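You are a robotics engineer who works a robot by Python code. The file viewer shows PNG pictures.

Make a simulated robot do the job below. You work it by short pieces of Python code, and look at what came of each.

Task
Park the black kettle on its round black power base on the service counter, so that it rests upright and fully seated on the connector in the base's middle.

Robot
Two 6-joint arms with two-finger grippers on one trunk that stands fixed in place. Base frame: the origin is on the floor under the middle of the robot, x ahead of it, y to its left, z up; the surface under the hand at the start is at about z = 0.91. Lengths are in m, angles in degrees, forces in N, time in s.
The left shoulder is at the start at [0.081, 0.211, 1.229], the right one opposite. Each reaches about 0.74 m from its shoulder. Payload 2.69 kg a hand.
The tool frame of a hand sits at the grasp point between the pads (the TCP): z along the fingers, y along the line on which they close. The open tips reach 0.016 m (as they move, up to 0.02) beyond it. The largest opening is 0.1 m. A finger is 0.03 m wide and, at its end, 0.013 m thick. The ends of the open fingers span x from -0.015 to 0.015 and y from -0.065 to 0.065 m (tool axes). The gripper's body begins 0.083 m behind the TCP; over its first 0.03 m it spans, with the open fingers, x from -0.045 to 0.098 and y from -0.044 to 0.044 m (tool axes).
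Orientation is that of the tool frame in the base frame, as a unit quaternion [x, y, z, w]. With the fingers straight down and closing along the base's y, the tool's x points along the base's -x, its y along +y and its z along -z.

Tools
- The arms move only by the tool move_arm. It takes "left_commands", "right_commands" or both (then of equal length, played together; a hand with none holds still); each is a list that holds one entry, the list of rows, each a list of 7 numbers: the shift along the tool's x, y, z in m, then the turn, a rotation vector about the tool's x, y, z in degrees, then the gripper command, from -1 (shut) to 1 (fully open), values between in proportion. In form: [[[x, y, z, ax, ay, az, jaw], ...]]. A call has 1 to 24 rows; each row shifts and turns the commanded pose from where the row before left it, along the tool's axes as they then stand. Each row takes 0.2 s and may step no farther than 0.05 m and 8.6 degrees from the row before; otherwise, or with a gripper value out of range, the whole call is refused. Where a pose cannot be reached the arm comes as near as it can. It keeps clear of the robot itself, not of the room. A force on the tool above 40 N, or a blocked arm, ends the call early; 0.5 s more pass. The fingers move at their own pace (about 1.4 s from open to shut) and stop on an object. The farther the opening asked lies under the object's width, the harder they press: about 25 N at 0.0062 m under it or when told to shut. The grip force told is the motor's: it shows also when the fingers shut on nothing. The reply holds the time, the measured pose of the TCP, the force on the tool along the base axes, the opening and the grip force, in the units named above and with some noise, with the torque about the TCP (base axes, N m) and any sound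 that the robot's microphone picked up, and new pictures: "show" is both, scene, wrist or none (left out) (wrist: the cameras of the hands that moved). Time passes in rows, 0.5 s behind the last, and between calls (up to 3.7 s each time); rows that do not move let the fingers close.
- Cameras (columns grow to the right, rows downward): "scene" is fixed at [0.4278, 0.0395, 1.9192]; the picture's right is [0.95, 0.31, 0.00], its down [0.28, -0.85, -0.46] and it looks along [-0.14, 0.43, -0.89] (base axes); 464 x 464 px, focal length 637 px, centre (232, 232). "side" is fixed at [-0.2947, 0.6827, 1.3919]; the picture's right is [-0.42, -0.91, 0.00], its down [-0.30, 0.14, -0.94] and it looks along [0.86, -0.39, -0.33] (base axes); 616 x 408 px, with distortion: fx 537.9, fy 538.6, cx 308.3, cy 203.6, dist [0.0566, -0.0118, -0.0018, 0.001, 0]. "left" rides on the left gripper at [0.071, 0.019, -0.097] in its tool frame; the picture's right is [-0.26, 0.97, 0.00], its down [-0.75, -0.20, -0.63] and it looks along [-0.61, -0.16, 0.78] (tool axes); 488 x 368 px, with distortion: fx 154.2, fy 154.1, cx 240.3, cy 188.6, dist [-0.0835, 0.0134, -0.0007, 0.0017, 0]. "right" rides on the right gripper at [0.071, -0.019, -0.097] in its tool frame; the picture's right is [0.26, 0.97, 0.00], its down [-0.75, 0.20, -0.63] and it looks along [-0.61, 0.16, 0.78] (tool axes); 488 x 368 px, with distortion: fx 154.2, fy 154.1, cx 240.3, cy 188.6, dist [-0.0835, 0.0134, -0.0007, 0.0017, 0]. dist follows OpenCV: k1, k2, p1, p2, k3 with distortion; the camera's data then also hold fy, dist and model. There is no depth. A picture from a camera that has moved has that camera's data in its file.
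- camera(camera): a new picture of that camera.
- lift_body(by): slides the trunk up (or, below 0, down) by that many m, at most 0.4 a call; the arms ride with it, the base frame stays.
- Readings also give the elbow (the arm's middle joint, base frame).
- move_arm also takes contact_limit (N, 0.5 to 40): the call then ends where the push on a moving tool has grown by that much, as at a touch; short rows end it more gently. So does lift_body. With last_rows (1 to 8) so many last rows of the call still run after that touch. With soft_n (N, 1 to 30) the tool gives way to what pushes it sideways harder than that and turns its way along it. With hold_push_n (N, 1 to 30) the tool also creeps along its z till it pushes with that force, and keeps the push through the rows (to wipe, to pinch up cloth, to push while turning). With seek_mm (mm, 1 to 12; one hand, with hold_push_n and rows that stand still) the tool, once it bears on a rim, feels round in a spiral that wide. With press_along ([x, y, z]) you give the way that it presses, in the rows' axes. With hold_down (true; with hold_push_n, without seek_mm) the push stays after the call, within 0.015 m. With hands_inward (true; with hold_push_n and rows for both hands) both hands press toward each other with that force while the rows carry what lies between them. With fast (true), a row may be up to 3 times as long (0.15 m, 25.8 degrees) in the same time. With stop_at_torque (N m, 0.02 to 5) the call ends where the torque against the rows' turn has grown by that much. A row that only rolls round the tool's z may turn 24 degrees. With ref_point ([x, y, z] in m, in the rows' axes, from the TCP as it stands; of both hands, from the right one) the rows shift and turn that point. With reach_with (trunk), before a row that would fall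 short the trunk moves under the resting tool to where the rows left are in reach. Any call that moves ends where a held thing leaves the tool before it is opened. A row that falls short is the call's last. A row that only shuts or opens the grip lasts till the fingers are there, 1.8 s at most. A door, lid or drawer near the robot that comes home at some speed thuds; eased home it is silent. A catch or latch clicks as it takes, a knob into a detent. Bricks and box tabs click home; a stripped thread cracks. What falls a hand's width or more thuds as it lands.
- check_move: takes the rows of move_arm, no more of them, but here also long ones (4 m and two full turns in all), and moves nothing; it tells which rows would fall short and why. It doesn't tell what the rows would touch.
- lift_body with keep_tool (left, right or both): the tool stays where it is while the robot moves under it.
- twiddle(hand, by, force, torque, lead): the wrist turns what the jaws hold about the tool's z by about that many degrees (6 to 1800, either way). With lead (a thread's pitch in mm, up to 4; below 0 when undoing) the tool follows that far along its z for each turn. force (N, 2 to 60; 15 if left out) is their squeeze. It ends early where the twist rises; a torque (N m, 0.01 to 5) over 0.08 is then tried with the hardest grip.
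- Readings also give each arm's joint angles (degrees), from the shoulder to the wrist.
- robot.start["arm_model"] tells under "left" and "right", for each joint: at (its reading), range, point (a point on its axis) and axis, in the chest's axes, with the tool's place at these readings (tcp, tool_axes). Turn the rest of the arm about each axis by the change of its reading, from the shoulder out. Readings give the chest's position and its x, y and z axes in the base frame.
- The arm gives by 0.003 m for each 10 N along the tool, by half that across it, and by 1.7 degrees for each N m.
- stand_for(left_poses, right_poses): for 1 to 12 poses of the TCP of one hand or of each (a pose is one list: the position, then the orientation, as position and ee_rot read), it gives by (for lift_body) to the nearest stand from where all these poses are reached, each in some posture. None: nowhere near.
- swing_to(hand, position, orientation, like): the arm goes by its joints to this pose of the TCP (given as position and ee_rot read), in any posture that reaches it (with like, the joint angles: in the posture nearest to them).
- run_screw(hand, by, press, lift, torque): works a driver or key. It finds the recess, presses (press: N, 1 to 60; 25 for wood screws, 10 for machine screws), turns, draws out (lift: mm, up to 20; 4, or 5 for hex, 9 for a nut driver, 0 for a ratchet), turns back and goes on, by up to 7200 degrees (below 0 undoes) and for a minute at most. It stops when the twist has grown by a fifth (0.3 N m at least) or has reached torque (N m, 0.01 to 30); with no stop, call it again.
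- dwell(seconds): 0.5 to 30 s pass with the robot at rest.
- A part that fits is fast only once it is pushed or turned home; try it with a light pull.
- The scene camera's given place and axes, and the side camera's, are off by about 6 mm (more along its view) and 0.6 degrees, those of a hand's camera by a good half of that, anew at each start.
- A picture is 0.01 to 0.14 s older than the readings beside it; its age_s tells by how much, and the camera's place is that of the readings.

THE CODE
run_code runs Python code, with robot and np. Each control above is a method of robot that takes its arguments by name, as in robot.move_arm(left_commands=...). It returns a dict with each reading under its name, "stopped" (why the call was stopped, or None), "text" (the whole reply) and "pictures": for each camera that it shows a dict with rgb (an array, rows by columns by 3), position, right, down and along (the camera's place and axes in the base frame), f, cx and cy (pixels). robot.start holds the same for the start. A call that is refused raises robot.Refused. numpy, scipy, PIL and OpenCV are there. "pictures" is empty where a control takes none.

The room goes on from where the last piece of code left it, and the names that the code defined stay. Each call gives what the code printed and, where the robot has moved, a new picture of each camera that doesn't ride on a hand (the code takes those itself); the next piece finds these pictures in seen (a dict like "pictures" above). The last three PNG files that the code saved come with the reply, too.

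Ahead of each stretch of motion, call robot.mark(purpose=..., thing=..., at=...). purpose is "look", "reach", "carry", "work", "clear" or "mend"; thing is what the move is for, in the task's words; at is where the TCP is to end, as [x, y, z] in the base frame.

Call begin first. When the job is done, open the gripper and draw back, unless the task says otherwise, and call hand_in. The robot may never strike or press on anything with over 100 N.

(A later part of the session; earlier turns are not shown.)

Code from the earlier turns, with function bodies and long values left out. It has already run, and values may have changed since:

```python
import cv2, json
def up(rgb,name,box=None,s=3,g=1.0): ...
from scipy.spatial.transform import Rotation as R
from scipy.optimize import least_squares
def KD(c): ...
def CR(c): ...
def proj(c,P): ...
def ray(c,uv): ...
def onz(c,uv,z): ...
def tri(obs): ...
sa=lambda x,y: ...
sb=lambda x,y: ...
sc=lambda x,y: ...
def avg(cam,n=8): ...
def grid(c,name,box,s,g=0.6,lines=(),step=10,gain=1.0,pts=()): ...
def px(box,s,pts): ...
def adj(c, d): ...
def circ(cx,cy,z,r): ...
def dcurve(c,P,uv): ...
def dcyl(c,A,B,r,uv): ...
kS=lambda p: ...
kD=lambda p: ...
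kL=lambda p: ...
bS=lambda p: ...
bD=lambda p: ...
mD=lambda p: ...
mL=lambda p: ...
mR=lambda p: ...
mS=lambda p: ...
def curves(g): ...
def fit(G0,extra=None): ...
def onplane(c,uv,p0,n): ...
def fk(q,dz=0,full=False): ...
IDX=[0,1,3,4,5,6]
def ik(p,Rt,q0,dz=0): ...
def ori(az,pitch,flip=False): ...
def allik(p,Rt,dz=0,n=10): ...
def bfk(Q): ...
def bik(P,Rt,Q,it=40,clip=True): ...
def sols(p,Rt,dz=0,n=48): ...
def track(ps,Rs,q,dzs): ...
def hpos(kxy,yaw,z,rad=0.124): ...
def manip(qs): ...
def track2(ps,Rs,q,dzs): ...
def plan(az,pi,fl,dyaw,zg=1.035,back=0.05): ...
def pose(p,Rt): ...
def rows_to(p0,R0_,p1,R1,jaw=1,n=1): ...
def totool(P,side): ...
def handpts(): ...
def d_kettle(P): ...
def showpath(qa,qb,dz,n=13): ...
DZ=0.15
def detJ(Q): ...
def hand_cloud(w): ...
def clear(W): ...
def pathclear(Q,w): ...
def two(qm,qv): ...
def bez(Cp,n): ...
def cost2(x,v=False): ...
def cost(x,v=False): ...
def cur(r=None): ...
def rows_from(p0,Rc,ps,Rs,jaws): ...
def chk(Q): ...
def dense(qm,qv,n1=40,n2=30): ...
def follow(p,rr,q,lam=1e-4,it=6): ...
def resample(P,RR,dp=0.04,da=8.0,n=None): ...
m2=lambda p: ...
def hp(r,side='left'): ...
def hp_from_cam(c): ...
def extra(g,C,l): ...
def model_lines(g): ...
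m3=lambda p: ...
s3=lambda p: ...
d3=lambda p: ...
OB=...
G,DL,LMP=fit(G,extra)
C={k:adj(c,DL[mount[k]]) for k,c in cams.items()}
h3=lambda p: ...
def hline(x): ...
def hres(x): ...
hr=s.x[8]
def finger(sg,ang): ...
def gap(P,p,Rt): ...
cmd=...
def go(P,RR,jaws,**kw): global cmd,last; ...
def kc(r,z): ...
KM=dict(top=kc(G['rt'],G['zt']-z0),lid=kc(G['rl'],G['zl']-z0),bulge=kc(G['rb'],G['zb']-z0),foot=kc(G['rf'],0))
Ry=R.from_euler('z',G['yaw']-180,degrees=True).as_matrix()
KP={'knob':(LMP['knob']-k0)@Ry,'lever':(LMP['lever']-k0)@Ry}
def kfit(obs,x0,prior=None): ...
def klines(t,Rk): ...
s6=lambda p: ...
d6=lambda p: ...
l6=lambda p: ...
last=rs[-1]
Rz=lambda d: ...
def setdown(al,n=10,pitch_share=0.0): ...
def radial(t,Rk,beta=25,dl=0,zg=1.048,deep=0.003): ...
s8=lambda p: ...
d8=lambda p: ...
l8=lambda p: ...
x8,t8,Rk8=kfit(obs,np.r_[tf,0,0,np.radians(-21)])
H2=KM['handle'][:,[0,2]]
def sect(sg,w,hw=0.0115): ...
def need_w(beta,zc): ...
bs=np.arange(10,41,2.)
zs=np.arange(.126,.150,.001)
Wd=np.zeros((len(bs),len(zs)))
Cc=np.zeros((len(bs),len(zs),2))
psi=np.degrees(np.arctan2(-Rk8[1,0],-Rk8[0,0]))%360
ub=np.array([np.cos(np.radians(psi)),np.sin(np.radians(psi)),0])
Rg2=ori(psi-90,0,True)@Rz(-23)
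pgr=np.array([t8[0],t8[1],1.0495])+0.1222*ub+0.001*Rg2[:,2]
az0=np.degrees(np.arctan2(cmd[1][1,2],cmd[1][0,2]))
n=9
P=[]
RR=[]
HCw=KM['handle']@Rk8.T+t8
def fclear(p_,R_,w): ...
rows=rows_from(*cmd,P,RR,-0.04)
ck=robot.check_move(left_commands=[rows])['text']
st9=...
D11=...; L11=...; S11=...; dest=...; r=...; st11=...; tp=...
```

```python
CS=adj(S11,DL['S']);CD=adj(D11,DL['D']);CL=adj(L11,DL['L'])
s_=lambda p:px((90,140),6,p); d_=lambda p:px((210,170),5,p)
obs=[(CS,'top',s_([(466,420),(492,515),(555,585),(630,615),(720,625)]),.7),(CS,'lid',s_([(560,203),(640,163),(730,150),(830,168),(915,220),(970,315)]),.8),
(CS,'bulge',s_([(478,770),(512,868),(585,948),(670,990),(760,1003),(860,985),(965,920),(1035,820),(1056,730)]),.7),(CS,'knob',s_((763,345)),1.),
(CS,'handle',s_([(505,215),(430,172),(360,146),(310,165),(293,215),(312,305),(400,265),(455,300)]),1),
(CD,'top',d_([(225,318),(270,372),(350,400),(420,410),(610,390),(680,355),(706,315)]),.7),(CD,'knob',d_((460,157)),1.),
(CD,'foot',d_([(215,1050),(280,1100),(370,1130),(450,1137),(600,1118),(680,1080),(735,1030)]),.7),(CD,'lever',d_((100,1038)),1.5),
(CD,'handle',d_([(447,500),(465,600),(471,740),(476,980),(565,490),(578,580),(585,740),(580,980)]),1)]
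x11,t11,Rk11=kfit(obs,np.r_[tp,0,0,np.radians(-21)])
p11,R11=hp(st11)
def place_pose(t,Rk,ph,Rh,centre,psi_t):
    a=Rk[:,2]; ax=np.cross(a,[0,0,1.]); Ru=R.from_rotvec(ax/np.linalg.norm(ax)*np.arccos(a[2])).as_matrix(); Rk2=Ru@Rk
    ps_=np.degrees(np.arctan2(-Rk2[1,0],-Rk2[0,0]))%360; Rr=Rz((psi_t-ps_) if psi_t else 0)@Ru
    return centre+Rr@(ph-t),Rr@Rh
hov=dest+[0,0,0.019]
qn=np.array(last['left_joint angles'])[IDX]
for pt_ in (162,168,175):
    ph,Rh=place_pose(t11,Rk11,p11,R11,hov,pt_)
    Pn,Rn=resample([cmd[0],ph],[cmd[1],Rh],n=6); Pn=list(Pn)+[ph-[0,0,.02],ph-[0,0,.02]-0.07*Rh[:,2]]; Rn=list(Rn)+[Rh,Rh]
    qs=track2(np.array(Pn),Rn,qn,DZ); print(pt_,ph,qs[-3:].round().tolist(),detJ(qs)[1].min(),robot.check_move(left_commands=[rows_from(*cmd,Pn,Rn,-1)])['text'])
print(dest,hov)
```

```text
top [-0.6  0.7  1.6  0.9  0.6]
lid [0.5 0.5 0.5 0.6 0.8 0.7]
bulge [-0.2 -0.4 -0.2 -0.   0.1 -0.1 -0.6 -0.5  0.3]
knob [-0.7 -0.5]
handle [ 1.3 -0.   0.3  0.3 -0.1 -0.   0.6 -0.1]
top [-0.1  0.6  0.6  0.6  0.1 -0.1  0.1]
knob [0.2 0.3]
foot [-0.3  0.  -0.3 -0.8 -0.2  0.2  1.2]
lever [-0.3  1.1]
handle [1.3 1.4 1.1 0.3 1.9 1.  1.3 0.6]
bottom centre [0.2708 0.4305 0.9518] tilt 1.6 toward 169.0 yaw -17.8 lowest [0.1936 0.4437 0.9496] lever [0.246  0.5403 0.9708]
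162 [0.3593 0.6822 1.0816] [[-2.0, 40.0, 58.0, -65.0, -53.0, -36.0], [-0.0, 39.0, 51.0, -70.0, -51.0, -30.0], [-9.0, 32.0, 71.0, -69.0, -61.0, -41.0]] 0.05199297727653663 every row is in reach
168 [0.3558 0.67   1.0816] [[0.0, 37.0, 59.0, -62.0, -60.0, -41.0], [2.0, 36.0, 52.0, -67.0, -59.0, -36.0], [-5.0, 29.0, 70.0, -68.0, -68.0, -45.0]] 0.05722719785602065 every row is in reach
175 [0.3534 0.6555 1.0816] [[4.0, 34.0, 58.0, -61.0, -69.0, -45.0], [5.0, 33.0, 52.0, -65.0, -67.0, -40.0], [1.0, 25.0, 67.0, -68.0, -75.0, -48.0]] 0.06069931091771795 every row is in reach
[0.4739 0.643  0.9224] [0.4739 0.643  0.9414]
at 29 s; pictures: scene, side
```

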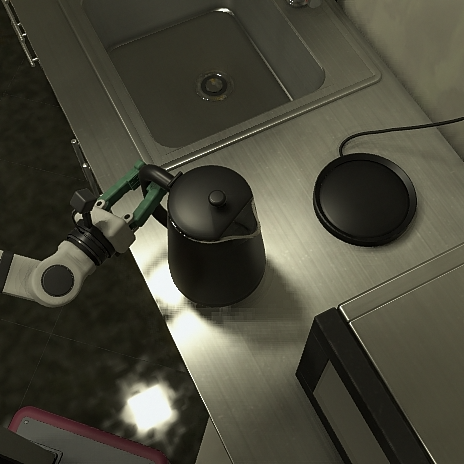

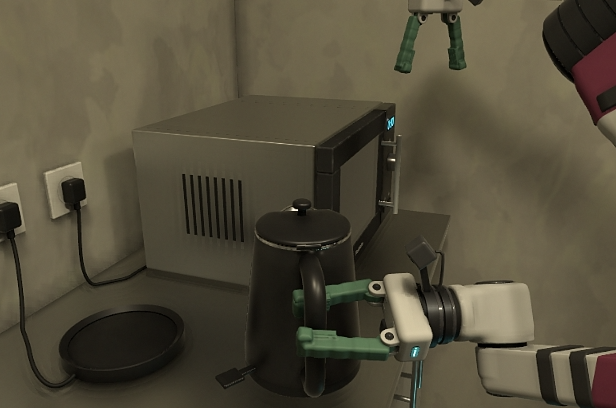

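```python
hov=dest+[0,0,0.021]
ph,Rh=place_pose(t11,Rk11,p11,R11,hov,165)
dR=R.from_matrix(Rh@R11.T).as_rotvec(); n=13; P=[];RR=[]
for s in np.linspace(0,1,n+1)[1:]:
    e=3*s**2-2*s**3
    P.append(cmd[0]+(ph-cmd[0])*e+[0,0,0.012*np.sin(np.pi*e)]); RR.append(R.from_rotvec(dR*e).as_matrix()@cmd[1])
robot.mark(purpose='carry',thing='black kettle',at=[float(v) for v in ph-[0,0,0.021]])
r=go(P,RR,-1); st12=r
L12=avg('left',4);S12=avg('scene',5);D12=avg('side',5)
p12,R12=hp(r); tq=p12+R12@R11.T@(t11-p11); Rq=R12@R11.T@Rk11; print(tq,Rq[:,2])
bl=[(circ(G['bx'],G['by'],G['bzr'],G['bro']),(0,200,255))]
grid(adj(S12,DL['S']),'a.png',(270,80,450,260),6.5,0.5,klines(tq,Rq)+bl); grid(adj(D12,DL['D']),'b.png',(30,170,230,400),5,0.7,klines(tq,Rq)+bl,gain=1.9); grid(adj(L12,DL['L']),'c.png',(200,90,488,330),4,0.6,klines(tq,Rq)+bl,step=20,gain=1.6)
```

```text
{'stopped': None, 'time_s': 32.4, 'left_position': [0.3598, 0.6774, 1.0831], 'left_ee_rot': [0.474, 0.528, 0.631, -0.314], 'left_force': [-0.6, 0.2, -8.2], 'left_torque': [0.28, 0.86, 0.01], 'left_grip_width': 0.0282, 'left_gripper_force': 25.0, 'left_joint angles': [-1.5, 39.1, 0.0, 59.7, -62.9, -57.0, -39.1], 'left_elbow': [0.0914, 0.3944, 1.1514], "left joints allow a turn about the tool's z of": [130.0, -210.0]}
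[0.477  0.6441 0.9435] [-0.0053  0.0013  1.    ]
at 32 s; pictures: scene, side, a.png, b.png, c.png
```

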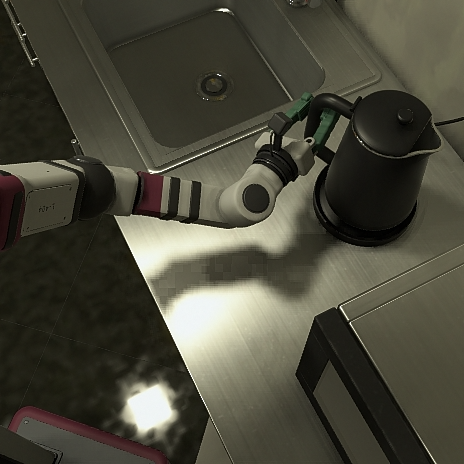

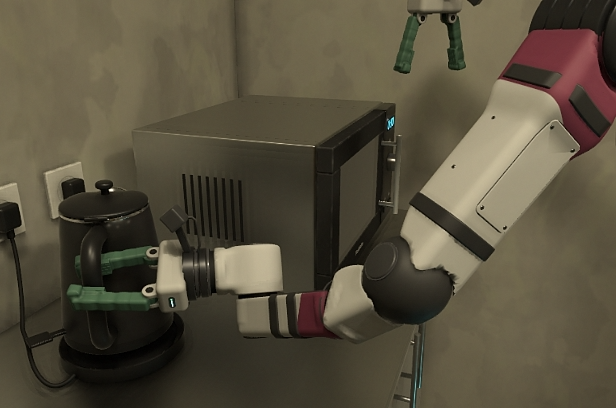

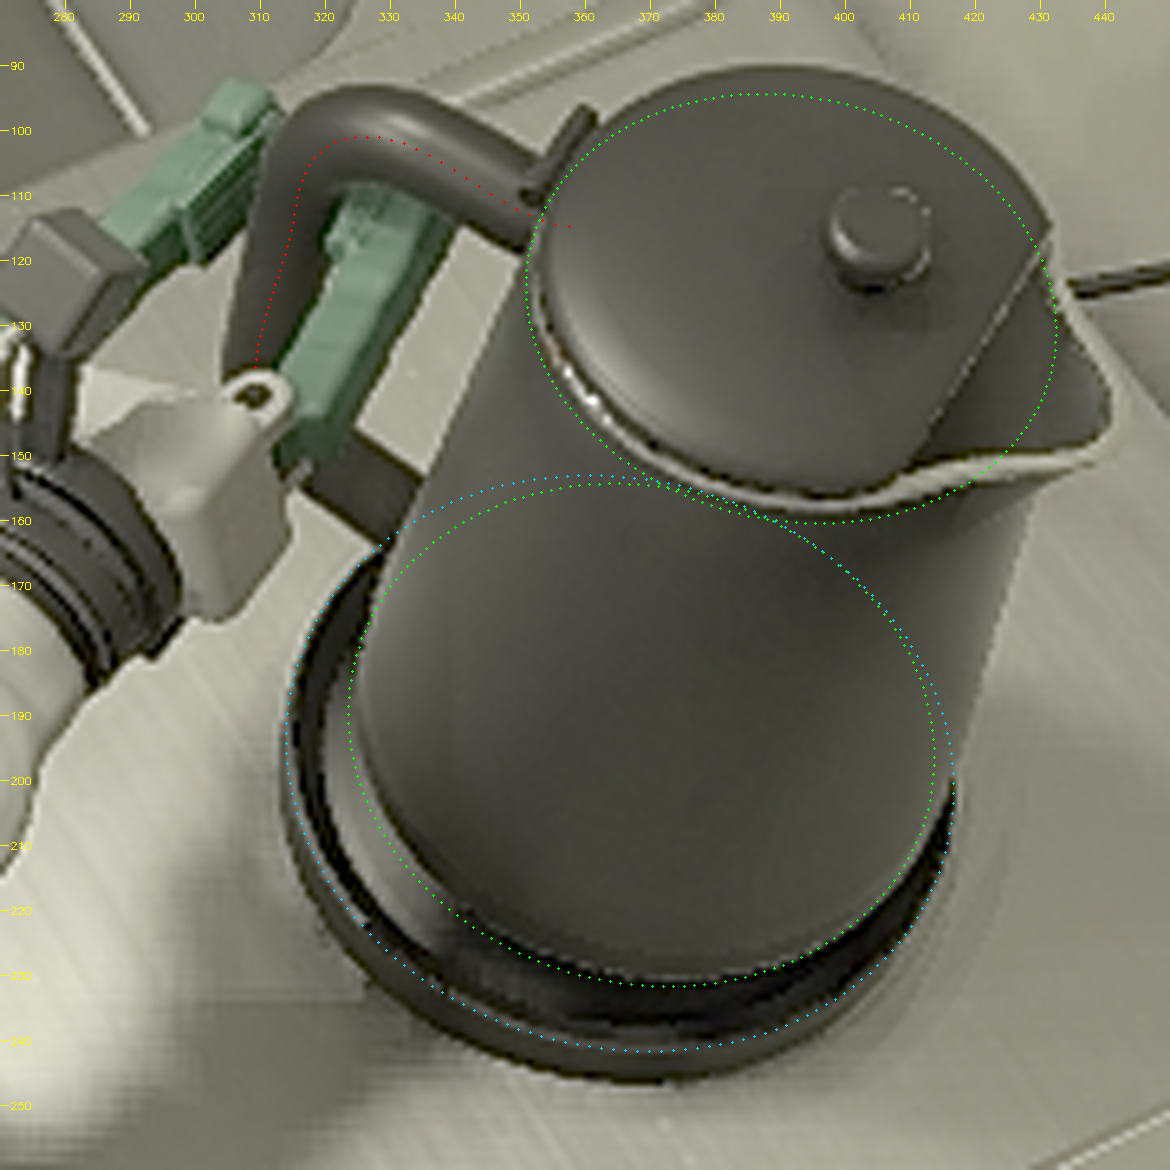

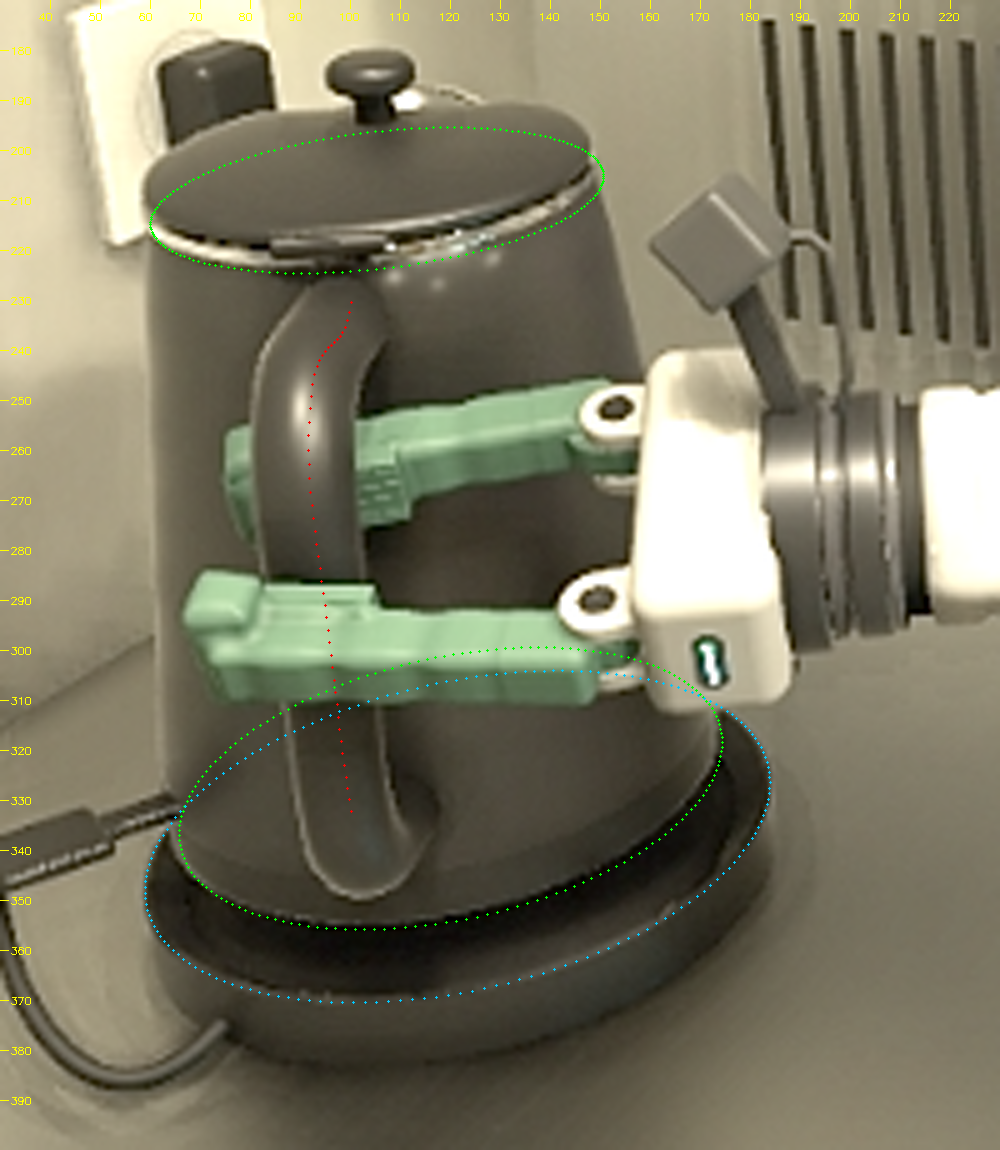

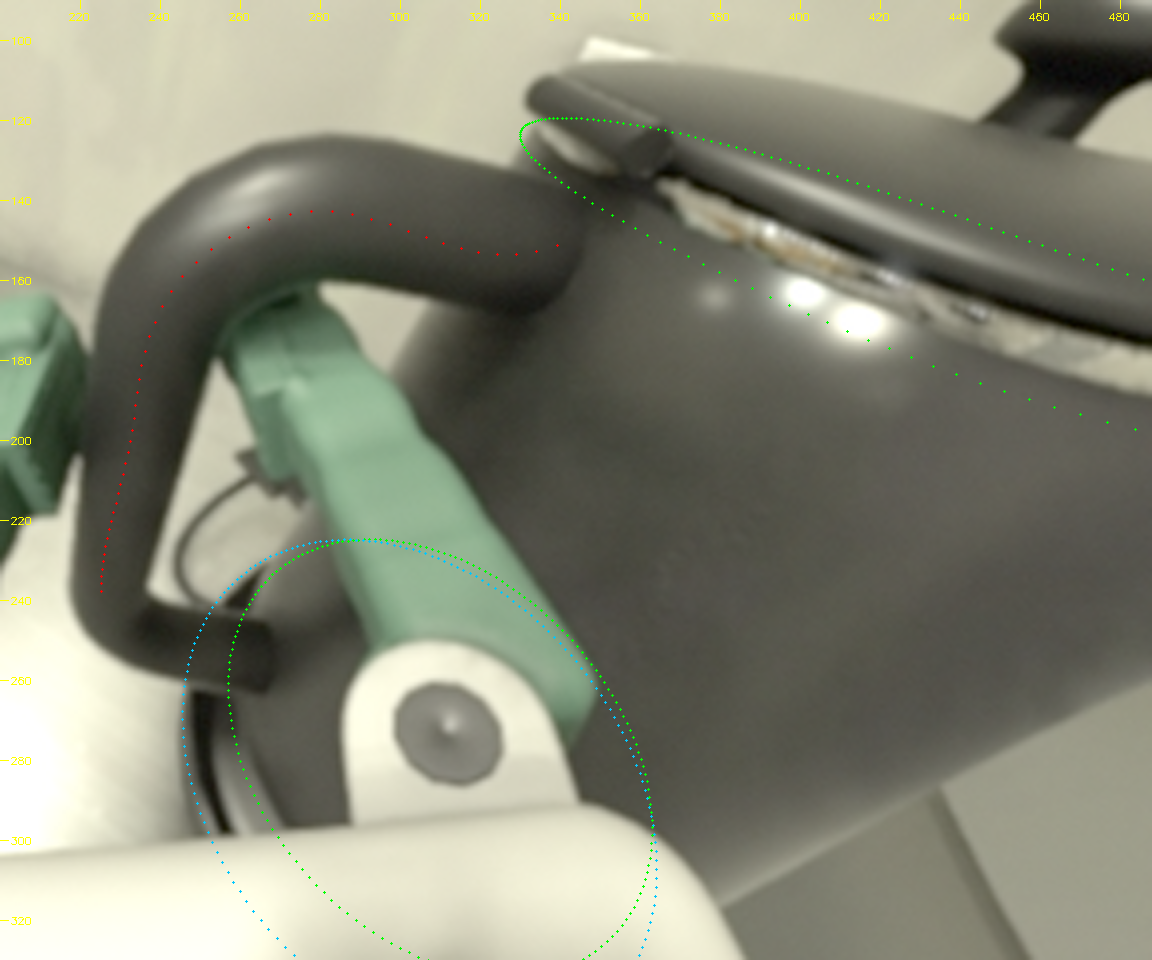

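```python
CS=adj(S12,DL['S']);CD=adj(D12,DL['D']);CL=adj(L12,DL['L'])
grid(CS,'a.png',(305,150,425,255),10,0.55,gain=2.2); grid(CD,'b.png',(50,295,195,392),9,0.7,gain=3)
s_=lambda p:px((270,80),6.5,p); d_=lambda p:px((30,170),5,p)
obs=[(CS,'top',s_([(527,290),(555,380),(620,450),(720,500),(820,517),(890,510)]),.7),(CS,'lid',s_([(600,118),(680,78),(780,64),(880,82),(975,135),(1048,220)]),.8),
(CS,'bulge',s_([(358,720),(385,815),(450,895),(550,955),(660,978),(770,960),(865,905),(925,825)]),.7),(CS,'knob',s_((880,228)),1.),
(CS,'handle',s_([(540,155),(450,105),(380,85),(305,102),(265,170),(235,290),(460,225),(515,253)]),1),
(CD,'top',d_([(146,230),(200,260),(290,272),(420,263),(520,232),(597,180)]),.7),(CD,'knob',d_((369,63)),1.),
(CD,'foot',d_([(190,868),(260,908),(360,921),(480,908),(590,868),(680,805)]),.7),
(CD,'handle',d_([(262,350),(252,430),(260,540),(290,740),(353,420),(360,540),(384,740)]),1)]
x12,t12,Rk12=kfit(obs,np.r_[tq,0,0,np.radians(-17)])
print('offset from the base middle',t12-dest)
```

```text
top [0.1 0.3 0.3 0.2 0.5 0.7]
lid [ 1.1  0.4  0.1 -0.1 -0.3  0.5]
bulge [-0.4  0.   0.1  0.3  0.2 -0.6 -1.2 -1.3]
knob [-0.7 -0. ]
handle [ 0.6 -0.  -0.1  0.1 -0.7 -0.5  0.2 -0. ]
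top [ 0.3  0.2  0.6  0.9 -0.1  0. ]
knob [ 0.8 -0.1]
foot [-0.3 -0.5 -0.5 -0.2 -0.5 -0.6]
handle [ 0.7  0.4  0.2 -0.4  0.4  0.3  0.3]
bottom centre [0.4788 0.6452 0.9454] tilt 0.9 toward 175.0 yaw -15.0 lowest [0.4008 0.6521 0.9441] lever [0.449  0.7537 0.965 ]
offset from the base middle [0.0049 0.0022 0.023 ]
at 32 s; pictures: a.png, b.png
```

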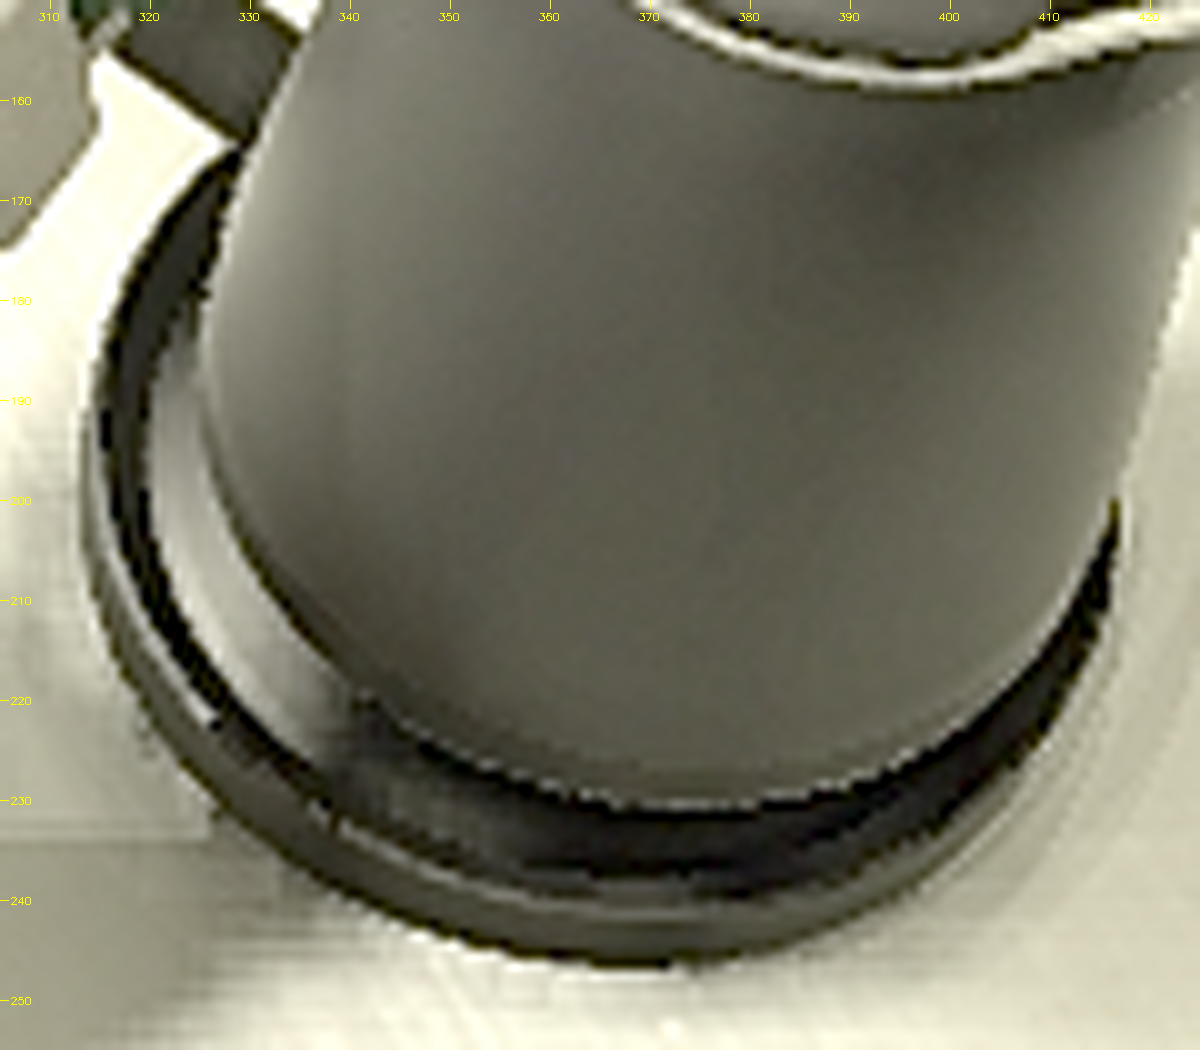

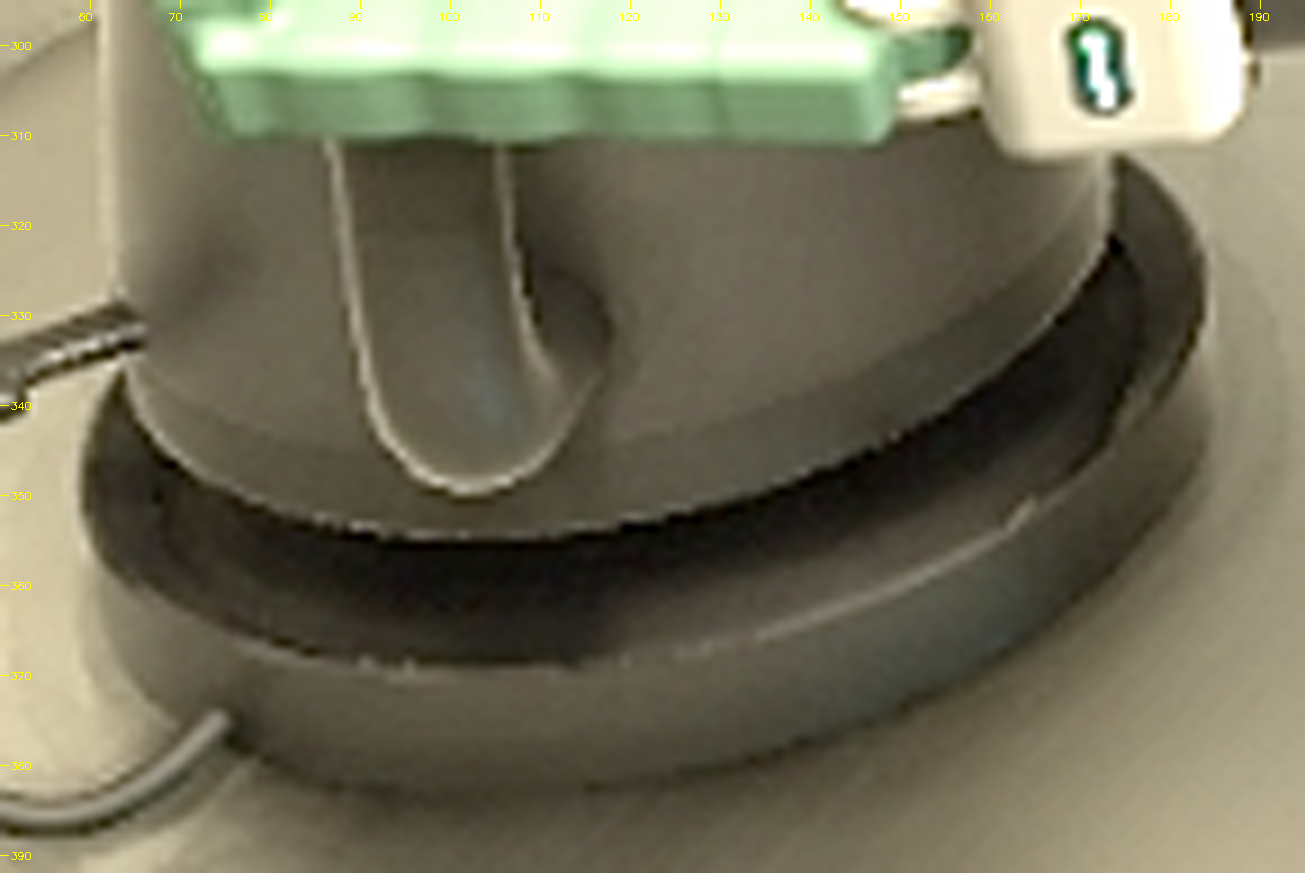

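```python
fS=px((305,150),10,[(205,420),(225,520),(270,605),(340,680),(440,745),(560,792),(690,810),(820,797),(930,757),(1020,685),(1080,595),(1110,510)])
fD=px((50,295),9,[(135,400),(175,460),(260,508),(380,535),(480,540),(620,525),(760,492),(880,447),(990,385),(1070,305),(1105,245)])
def rr_(x):
    Pq=kc(x[3],0)@Rk12.T+x[:3]; return np.r_[dcurve(CS,Pq,fS),dcurve(CD,Pq,fD)]
s=least_squares(rr_,np.r_[t12,.078],x_scale=.001); print(s.x,s.x[:3]-dest,s.fun.round(1)); tfoot=s.x[:3]
for nm in ('bin','brim'):
    ob=[(C[c],uv) for c,n_,uv,_ in OB if n_==nm and c in'SD']
    s2=least_squares(lambda x:np.concatenate([dcurve(c,circ(*x),uv) for c,uv in ob]),[G['bx'],G['by'],.925,.085],x_scale=.001,loss='soft_l1',f_scale=.4); print(nm,s2.x)
print(cmd[0],p12)
```

```text
[0.48   0.6455 0.9445 0.0788] [0.0061 0.0025 0.0221] [-0.2  0.1  0.2 -0.  -0.4 -0.4 -0.4 -0.1  0.2  0.1 -0.   0.3 -0.2 -0.
 -0.1 -0.   0.1 -0.1 -0.   0.2  0.4  0.1  0.3]
bin [0.4733 0.6431 0.9225 0.0793]
brim [0.4743 0.643  0.9294 0.0905]
[0.3574 0.6762 1.0836] [0.3598 0.6774 1.0831]
at 32 s; pictures: none, as the robot has not moved
```

```python
dest=np.array([0.4737,0.6430,0.9224]); tk=np.array([0.4795,0.6454,0.9447])
ph2,Rh2=place_pose(tk,Rk12,p12,R12,dest+[0,0,0.010],None)
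dP=ph2-p12; dRm=R.from_matrix(Rh2@R12.T).as_rotvec(); print(dP,np.degrees(dRm))
P=[cmd[0]+dP*[a,a,b] for a,b in((.45,.2),(.85,.55),(1,.85),(1,1))]; RR=[R.from_rotvec(dRm*a).as_matrix()@cmd[1] for a in(.45,.85,1,1)]
robot.mark(purpose='carry',thing='black kettle',at=[float(v) for v in ph2-[0,0,0.01]])
r=go(P,RR,-1); st13=r
S13=avg('scene',5);D13=avg('side',5); CS=adj(S13,DL['S']);CD=adj(D13,DL['D'])
p13,R13=hp(r); tq=p13+R13@R12.T@(tk-p12); Rq=R13@R12.T@Rk12; print(tq-dest,Rq[:,2])
ideal=[(circ(dest[0],dest[1],tq[2],.0788)[::3],(0,255,0))]
grid(CS,'a.png',(305,150,425,255),10,0.55,ideal,gain=2.2); grid(CD,'b.png',(50,295,195,392),9,0.7,ideal,gain=3)
```

```text
[-0.0037 -0.0026 -0.0104] [ 0.072   0.8839 -0.    ]
{'stopped': None, 'time_s': 33.4, 'left_position': [0.3545, 0.6738, 1.073], 'left_ee_rot': [0.481, 0.524, 0.627, -0.318], 'left_force': [0.2, 0.3, -9.1], 'left_torque': [0.26, 0.8, 0.02], 'left_grip_width': 0.0282, 'left_gripper_force': 24.9, 'left_joint angles': [-1.9, 38.1, 0.0, 58.7, -64.4, -56.8, -38.4], 'left_elbow': [0.0889, 0.3936, 1.1491], "left joints allow a turn about the tool's z of": [130.0, -210.0]}
[-0.0023 -0.0016  0.0099] [0.0039 0.0011 1.    ]
at 33 s; pictures: scene, side, a.png, b.png
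```

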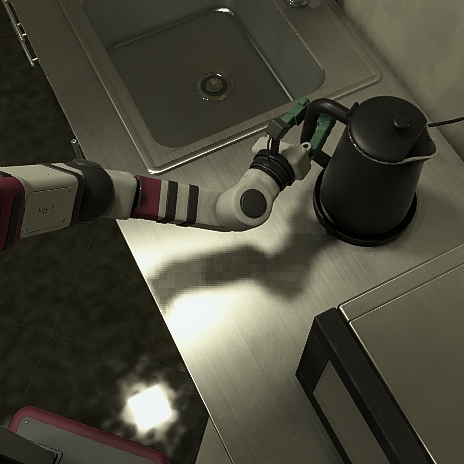

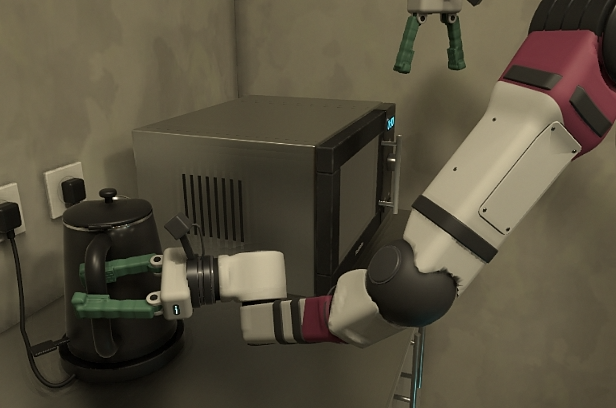

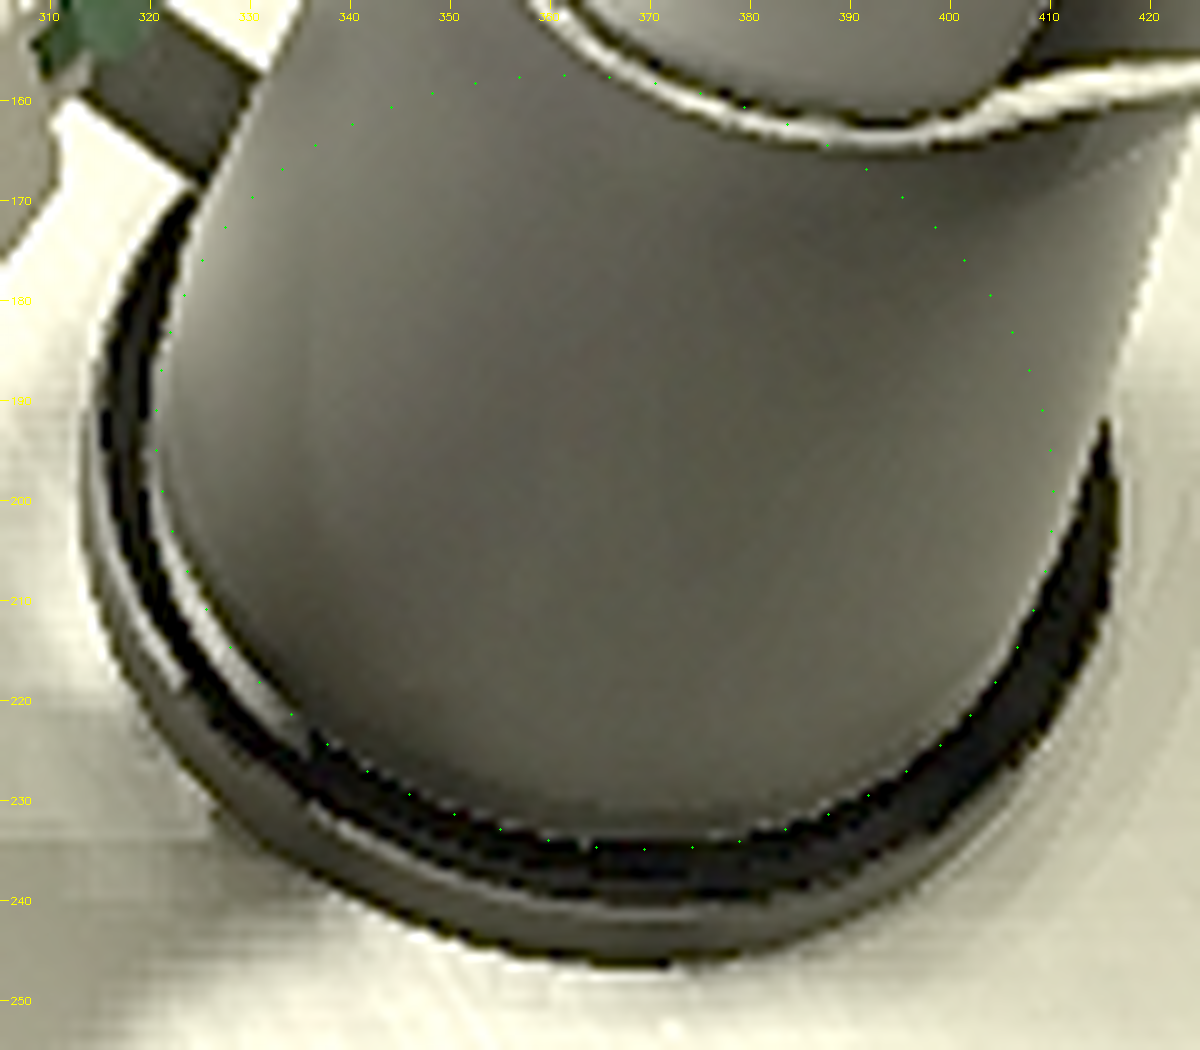

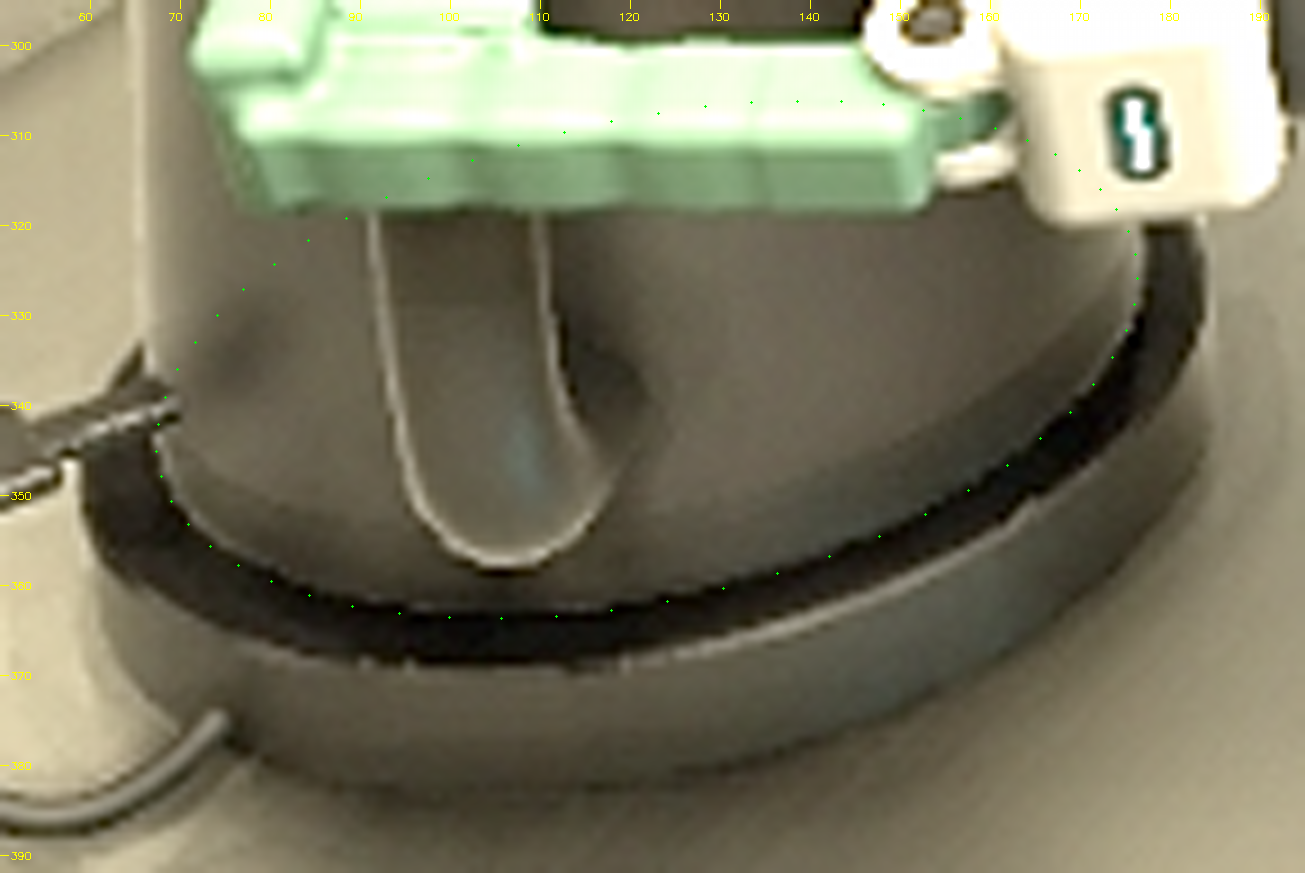

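```python
robot.mark(purpose='carry',thing='black kettle',at=[float(v) for v in p13-[0,0,0.0115]])
P=[cmd[0]+np.array([0.0003,0.0003,0])-[0,0,h] for h in (.003,.0055,.0075,.009,.0105,.0117,.0128,.0138)]
r=go(P,[cmd[1]]*len(P),-1,contact_limit=7.0); st14=r
S14=avg('scene',5);D14=avg('side',5); CS=adj(S14,DL['S']);CD=adj(D14,DL['D'])
p14,R14=hp(r); print(p14-p13)
Rz14=Rz(165-182.2); ideal=klines(dest,Rz14@Ry)
grid(CS,'a.png',(290,85,445,255),7,0.55,ideal,gain=1.8); grid(CD,'b.png',(30,180,210,392),5.5,0.7,ideal,gain=2.6)
```

```text
{'stopped': "stopped in row 8 (left hand): the force on the tool changed by as much as was asked; the commanded pose now lies on the row's line, as far along as the tool got", 'time_s': 35.6, 'left_position': [0.3544, 0.6738, 1.065], 'left_ee_rot': [0.479, 0.525, 0.629, -0.316], 'left_force': [-0.4, -0.2, -5.7], 'left_torque': [0.2, 0.77, -0.03], 'left_grip_width': 0.0273, 'left_gripper_force': 24.5, 'left_joint angles': [-0.9, 37.4, 0.0, 55.2, -66.8, -55.9, -35.4], 'left_elbow': [0.0948, 0.3877, 1.1456], "left joints allow a turn about the tool's z of": [130.0, -200.0]}
stopped in row 8 (left hand): the force on the tool changed by as much as was asked; the commanded pose now lies on the row's line, as far along as the tool got
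[-0.0001  0.     -0.008 ]
at 36 s; pictures: scene, side, a.png, b.png
```

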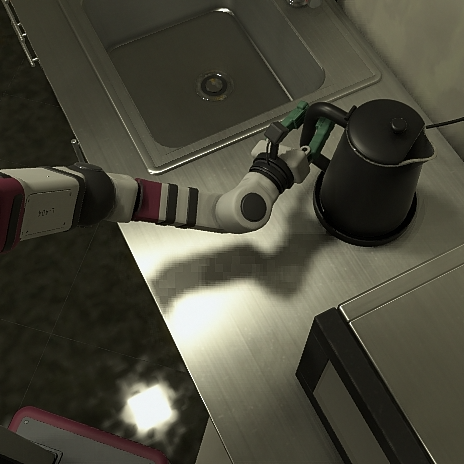

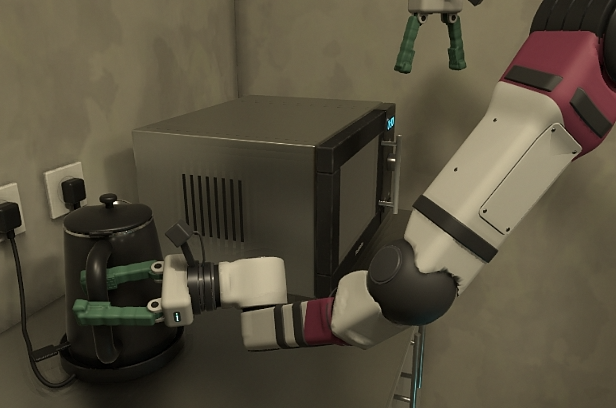

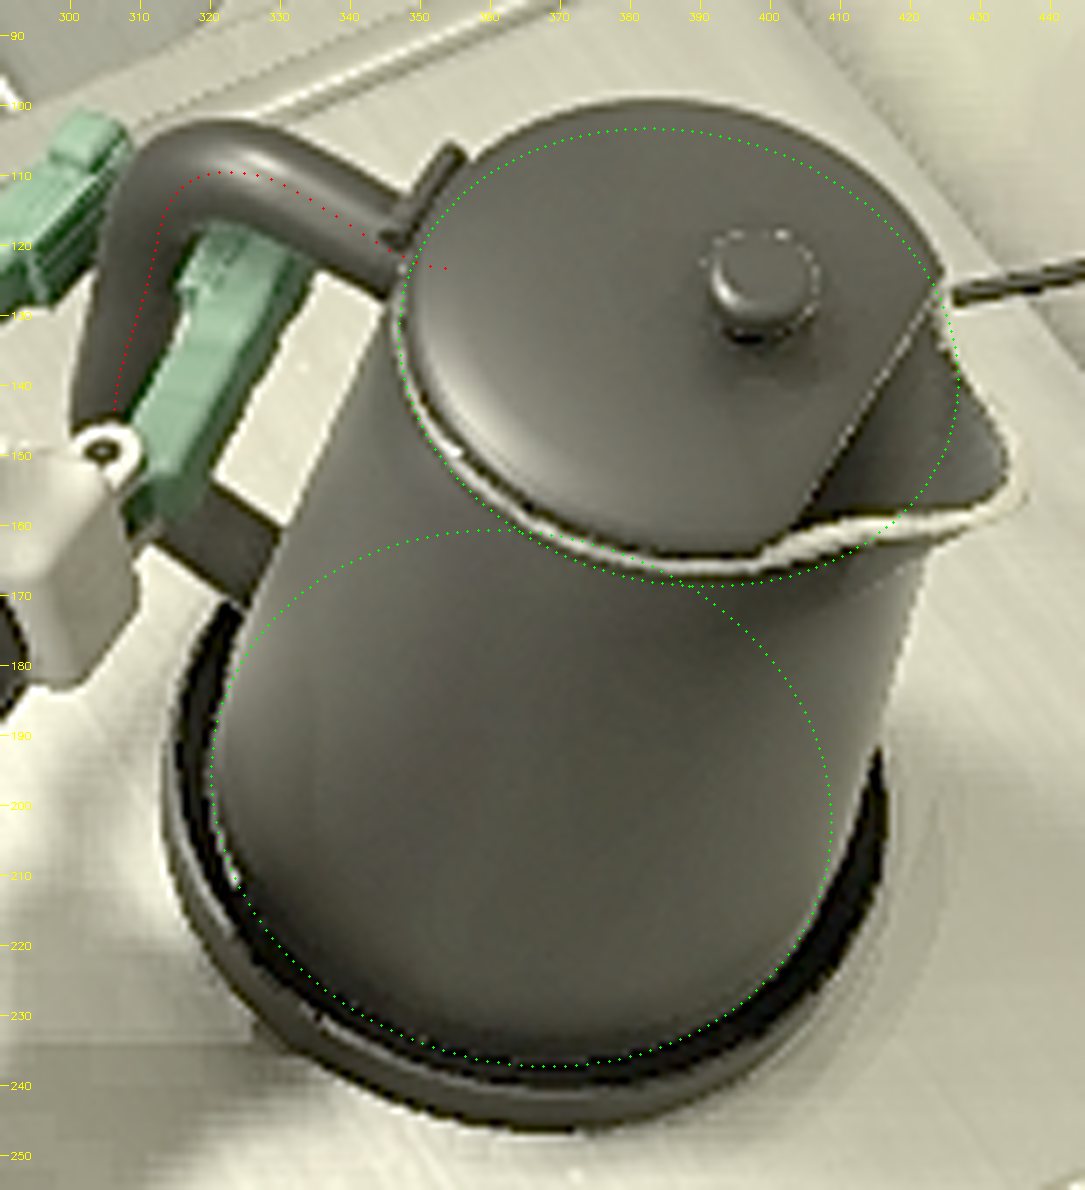

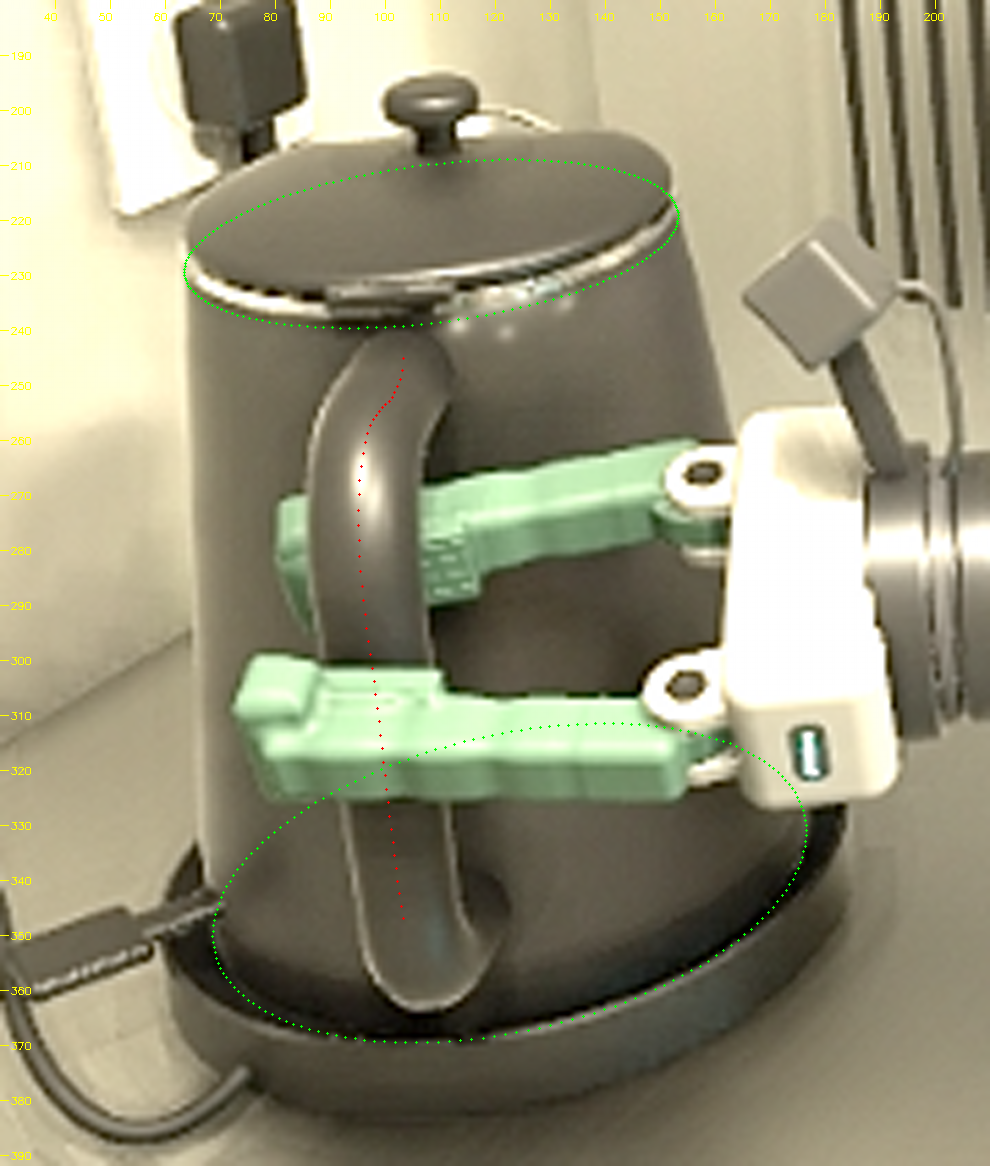

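```python
print(st13['text']); print(st14['text'])
s_=lambda p:px((290,85),7,p); d_=lambda p:px((30,180),5.5,p)
def edge_refine(c,Pw,half=3.0):
    return None
# track the kettle's shift between the hover pictures and these by image alignment on the lid region
def shift(a,b,box):
    A=np.asarray(a['rgb'],np.float32).mean(2);Bm=np.asarray(b['rgb'],np.float32).mean(2)
    T=A[box[1]:box[3],box[0]:box[2]]; best=None
    Tu=cv2.resize(T,None,fx=8,fy=8,interpolation=cv2.INTER_CUBIC); m=22
    Bu=cv2.resize(Bm[box[1]-m:box[3]+m,box[0]-m:box[2]+m],None,fx=8,fy=8,interpolation=cv2.INTER_CUBIC)
    res=cv2.matchTemplate(Bu,Tu,cv2.TM_CCOEFF_NORMED); _,v,_,loc=cv2.minMaxLoc(res); return np.array(loc)/8-m,v
def track_pts(Sa,Da,Sb,Db,t,Rk,names):
    out={}
    for nm,Pl,hs,hd in names:
        Pw=Rk@Pl+t; o=[]
        for a,b,k_,h_ in((Sa,Sb,'S',hs),(Da,Db,'D',hd)):
            c=adj(a,DL[k_]); uv=proj(c,Pw)[0]; u0=np.round(uv).astype(int); d,v=shift(a,b,(u0[0]-h_[0],u0[1]-h_[1],u0[0]+h_[0],u0[1]+h_[1])); o.append((c,uv+d,v))
        Pn_,e=tri([(c,uv) for c,uv,v in o]); print(nm,Pn_-Pw,np.round(e,1).tolist(),[round(a[2],2) for a in o]); out[nm]=Pn_
    return out
NM=[('knob',KP['knob']-[0,0,.003],(10,10),(10,7)),('hinge',np.array([-.063,0,.196]),(5,8),(14,5)),('hbot',np.array([-.1,0,.04]),(6,6),(12,8))]
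o=track_pts(S12,D12,S13,D13,tk,Rk12,NM); o=track_pts(S12,D12,S14,D14,tk,Rk12,NM)
print('needed',dest-tk)
```

```text
time_s: 33.4
left_position: [0.3545, 0.6738, 1.073]
left_ee_rot: [0.481, 0.524, 0.627, -0.318]
left_force: [0.2, 0.3, -9.1]
left_torque: [0.26, 0.8, 0.02]
left_grip_width: 0.0282
left_gripper_force: 24.9
left_joint angles: [-1.9, 38.1, 0.0, 58.7, -64.4, -56.8, -38.4]
left_elbow: [0.0889, 0.3936, 1.1491]
right_position: [0.5271, 0.0576, 1.313]
right_ee_rot: [0.0, 1.0, -0.001, -0.002]
right_force: [0.6, 0.2, -0.4]
right_torque: [0.02, -0.02, 0.01]
right_grip_width: 0.0999
right_gripper_force: 0.2
right_joint angles: [101.0, -1.5, 0.0, 21.0, -158.2, 114.2, -151.1]
right_elbow: [0.3512, -0.0928, 1.4454]
left joints allow a turn about the tool's z of: [130.0, -210.0]
trunk travel left (down, up): [-0.934, 0.006]
chest position: [0.0026, 0.0023, 1.3751]
chest axes: [[1.0, 0.0, -0.0017], [0.0, 1.0, -0.0021], [0.0017, 0.0021, 1.0]]
time_s: 35.6
left_position: [0.3544, 0.6738, 1.065]
left_ee_rot: [0.479, 0.525, 0.629, -0.316]
left_force: [-0.4, -0.2, -5.7]
left_torque: [0.2, 0.77, -0.03]
left_grip_width: 0.0273
left_gripper_force: 24.5
left_joint angles: [-0.9, 37.4, 0.0, 55.2, -66.8, -55.9, -35.4]
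left_elbow: [0.0948, 0.3877, 1.1456]
right_position: [0.5264, 0.057, 1.3132]
right_ee_rot: [0.0, 1.0, -0.001, -0.002]
right_force: [-0.2, 0.0, 0.1]
right_torque: [0.08, 0.0, -0.03]
right_grip_width: 0.0999
right_gripper_force: 0.1
right_joint angles: [100.9, -1.5, 0.0, 21.1, -158.2, 114.2, -151.1]
right_elbow: [0.3512, -0.0928, 1.4454]
left joints allow a turn about the tool's z of: [130.0, -200.0]
trunk travel left (down, up): [-0.934, 0.006]
chest position: [0.0018, 0.0012, 1.3763]
chest axes: [[1.0, 0.0003, -0.0007], [-0.0003, 1.0, -0.0012], [0.0007, 0.0012, 1.0]]
stopped in row 8 (left hand): the force on the tool changed by as much as was asked; the commanded pose now lies on the row's line, as far along as the tool got
knob [-0.0025 -0.0037 -0.0119] [[-0.0, 0.0], [-0.0, -0.0]] [0.93, 0.98]
hinge [-0.0029 -0.0039 -0.0106] [[-0.2, 0.3], [-0.3, -0.2]] [0.98, 0.92]
hbot [ 0.0008 -0.0034 -0.014 ] [[-0.0, 0.0], [-0.0, -0.0]] [0.96, 0.93]
knob [-0.0041 -0.0032 -0.0191] [[0.1, -0.1], [0.1, 0.1]] [0.92, 0.93]
hinge [-0.004  -0.0033 -0.0195] [[-0.1, 0.1], [-0.1, -0.1]] [0.99, 0.84]
hbot [-0.005  -0.0037 -0.0194] [[0.0, -0.0], [0.0, 0.0]] [0.95, 0.91]
needed [-0.0058 -0.0024 -0.0223]
at 36 s; pictures: none, as the robot has not moved
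```

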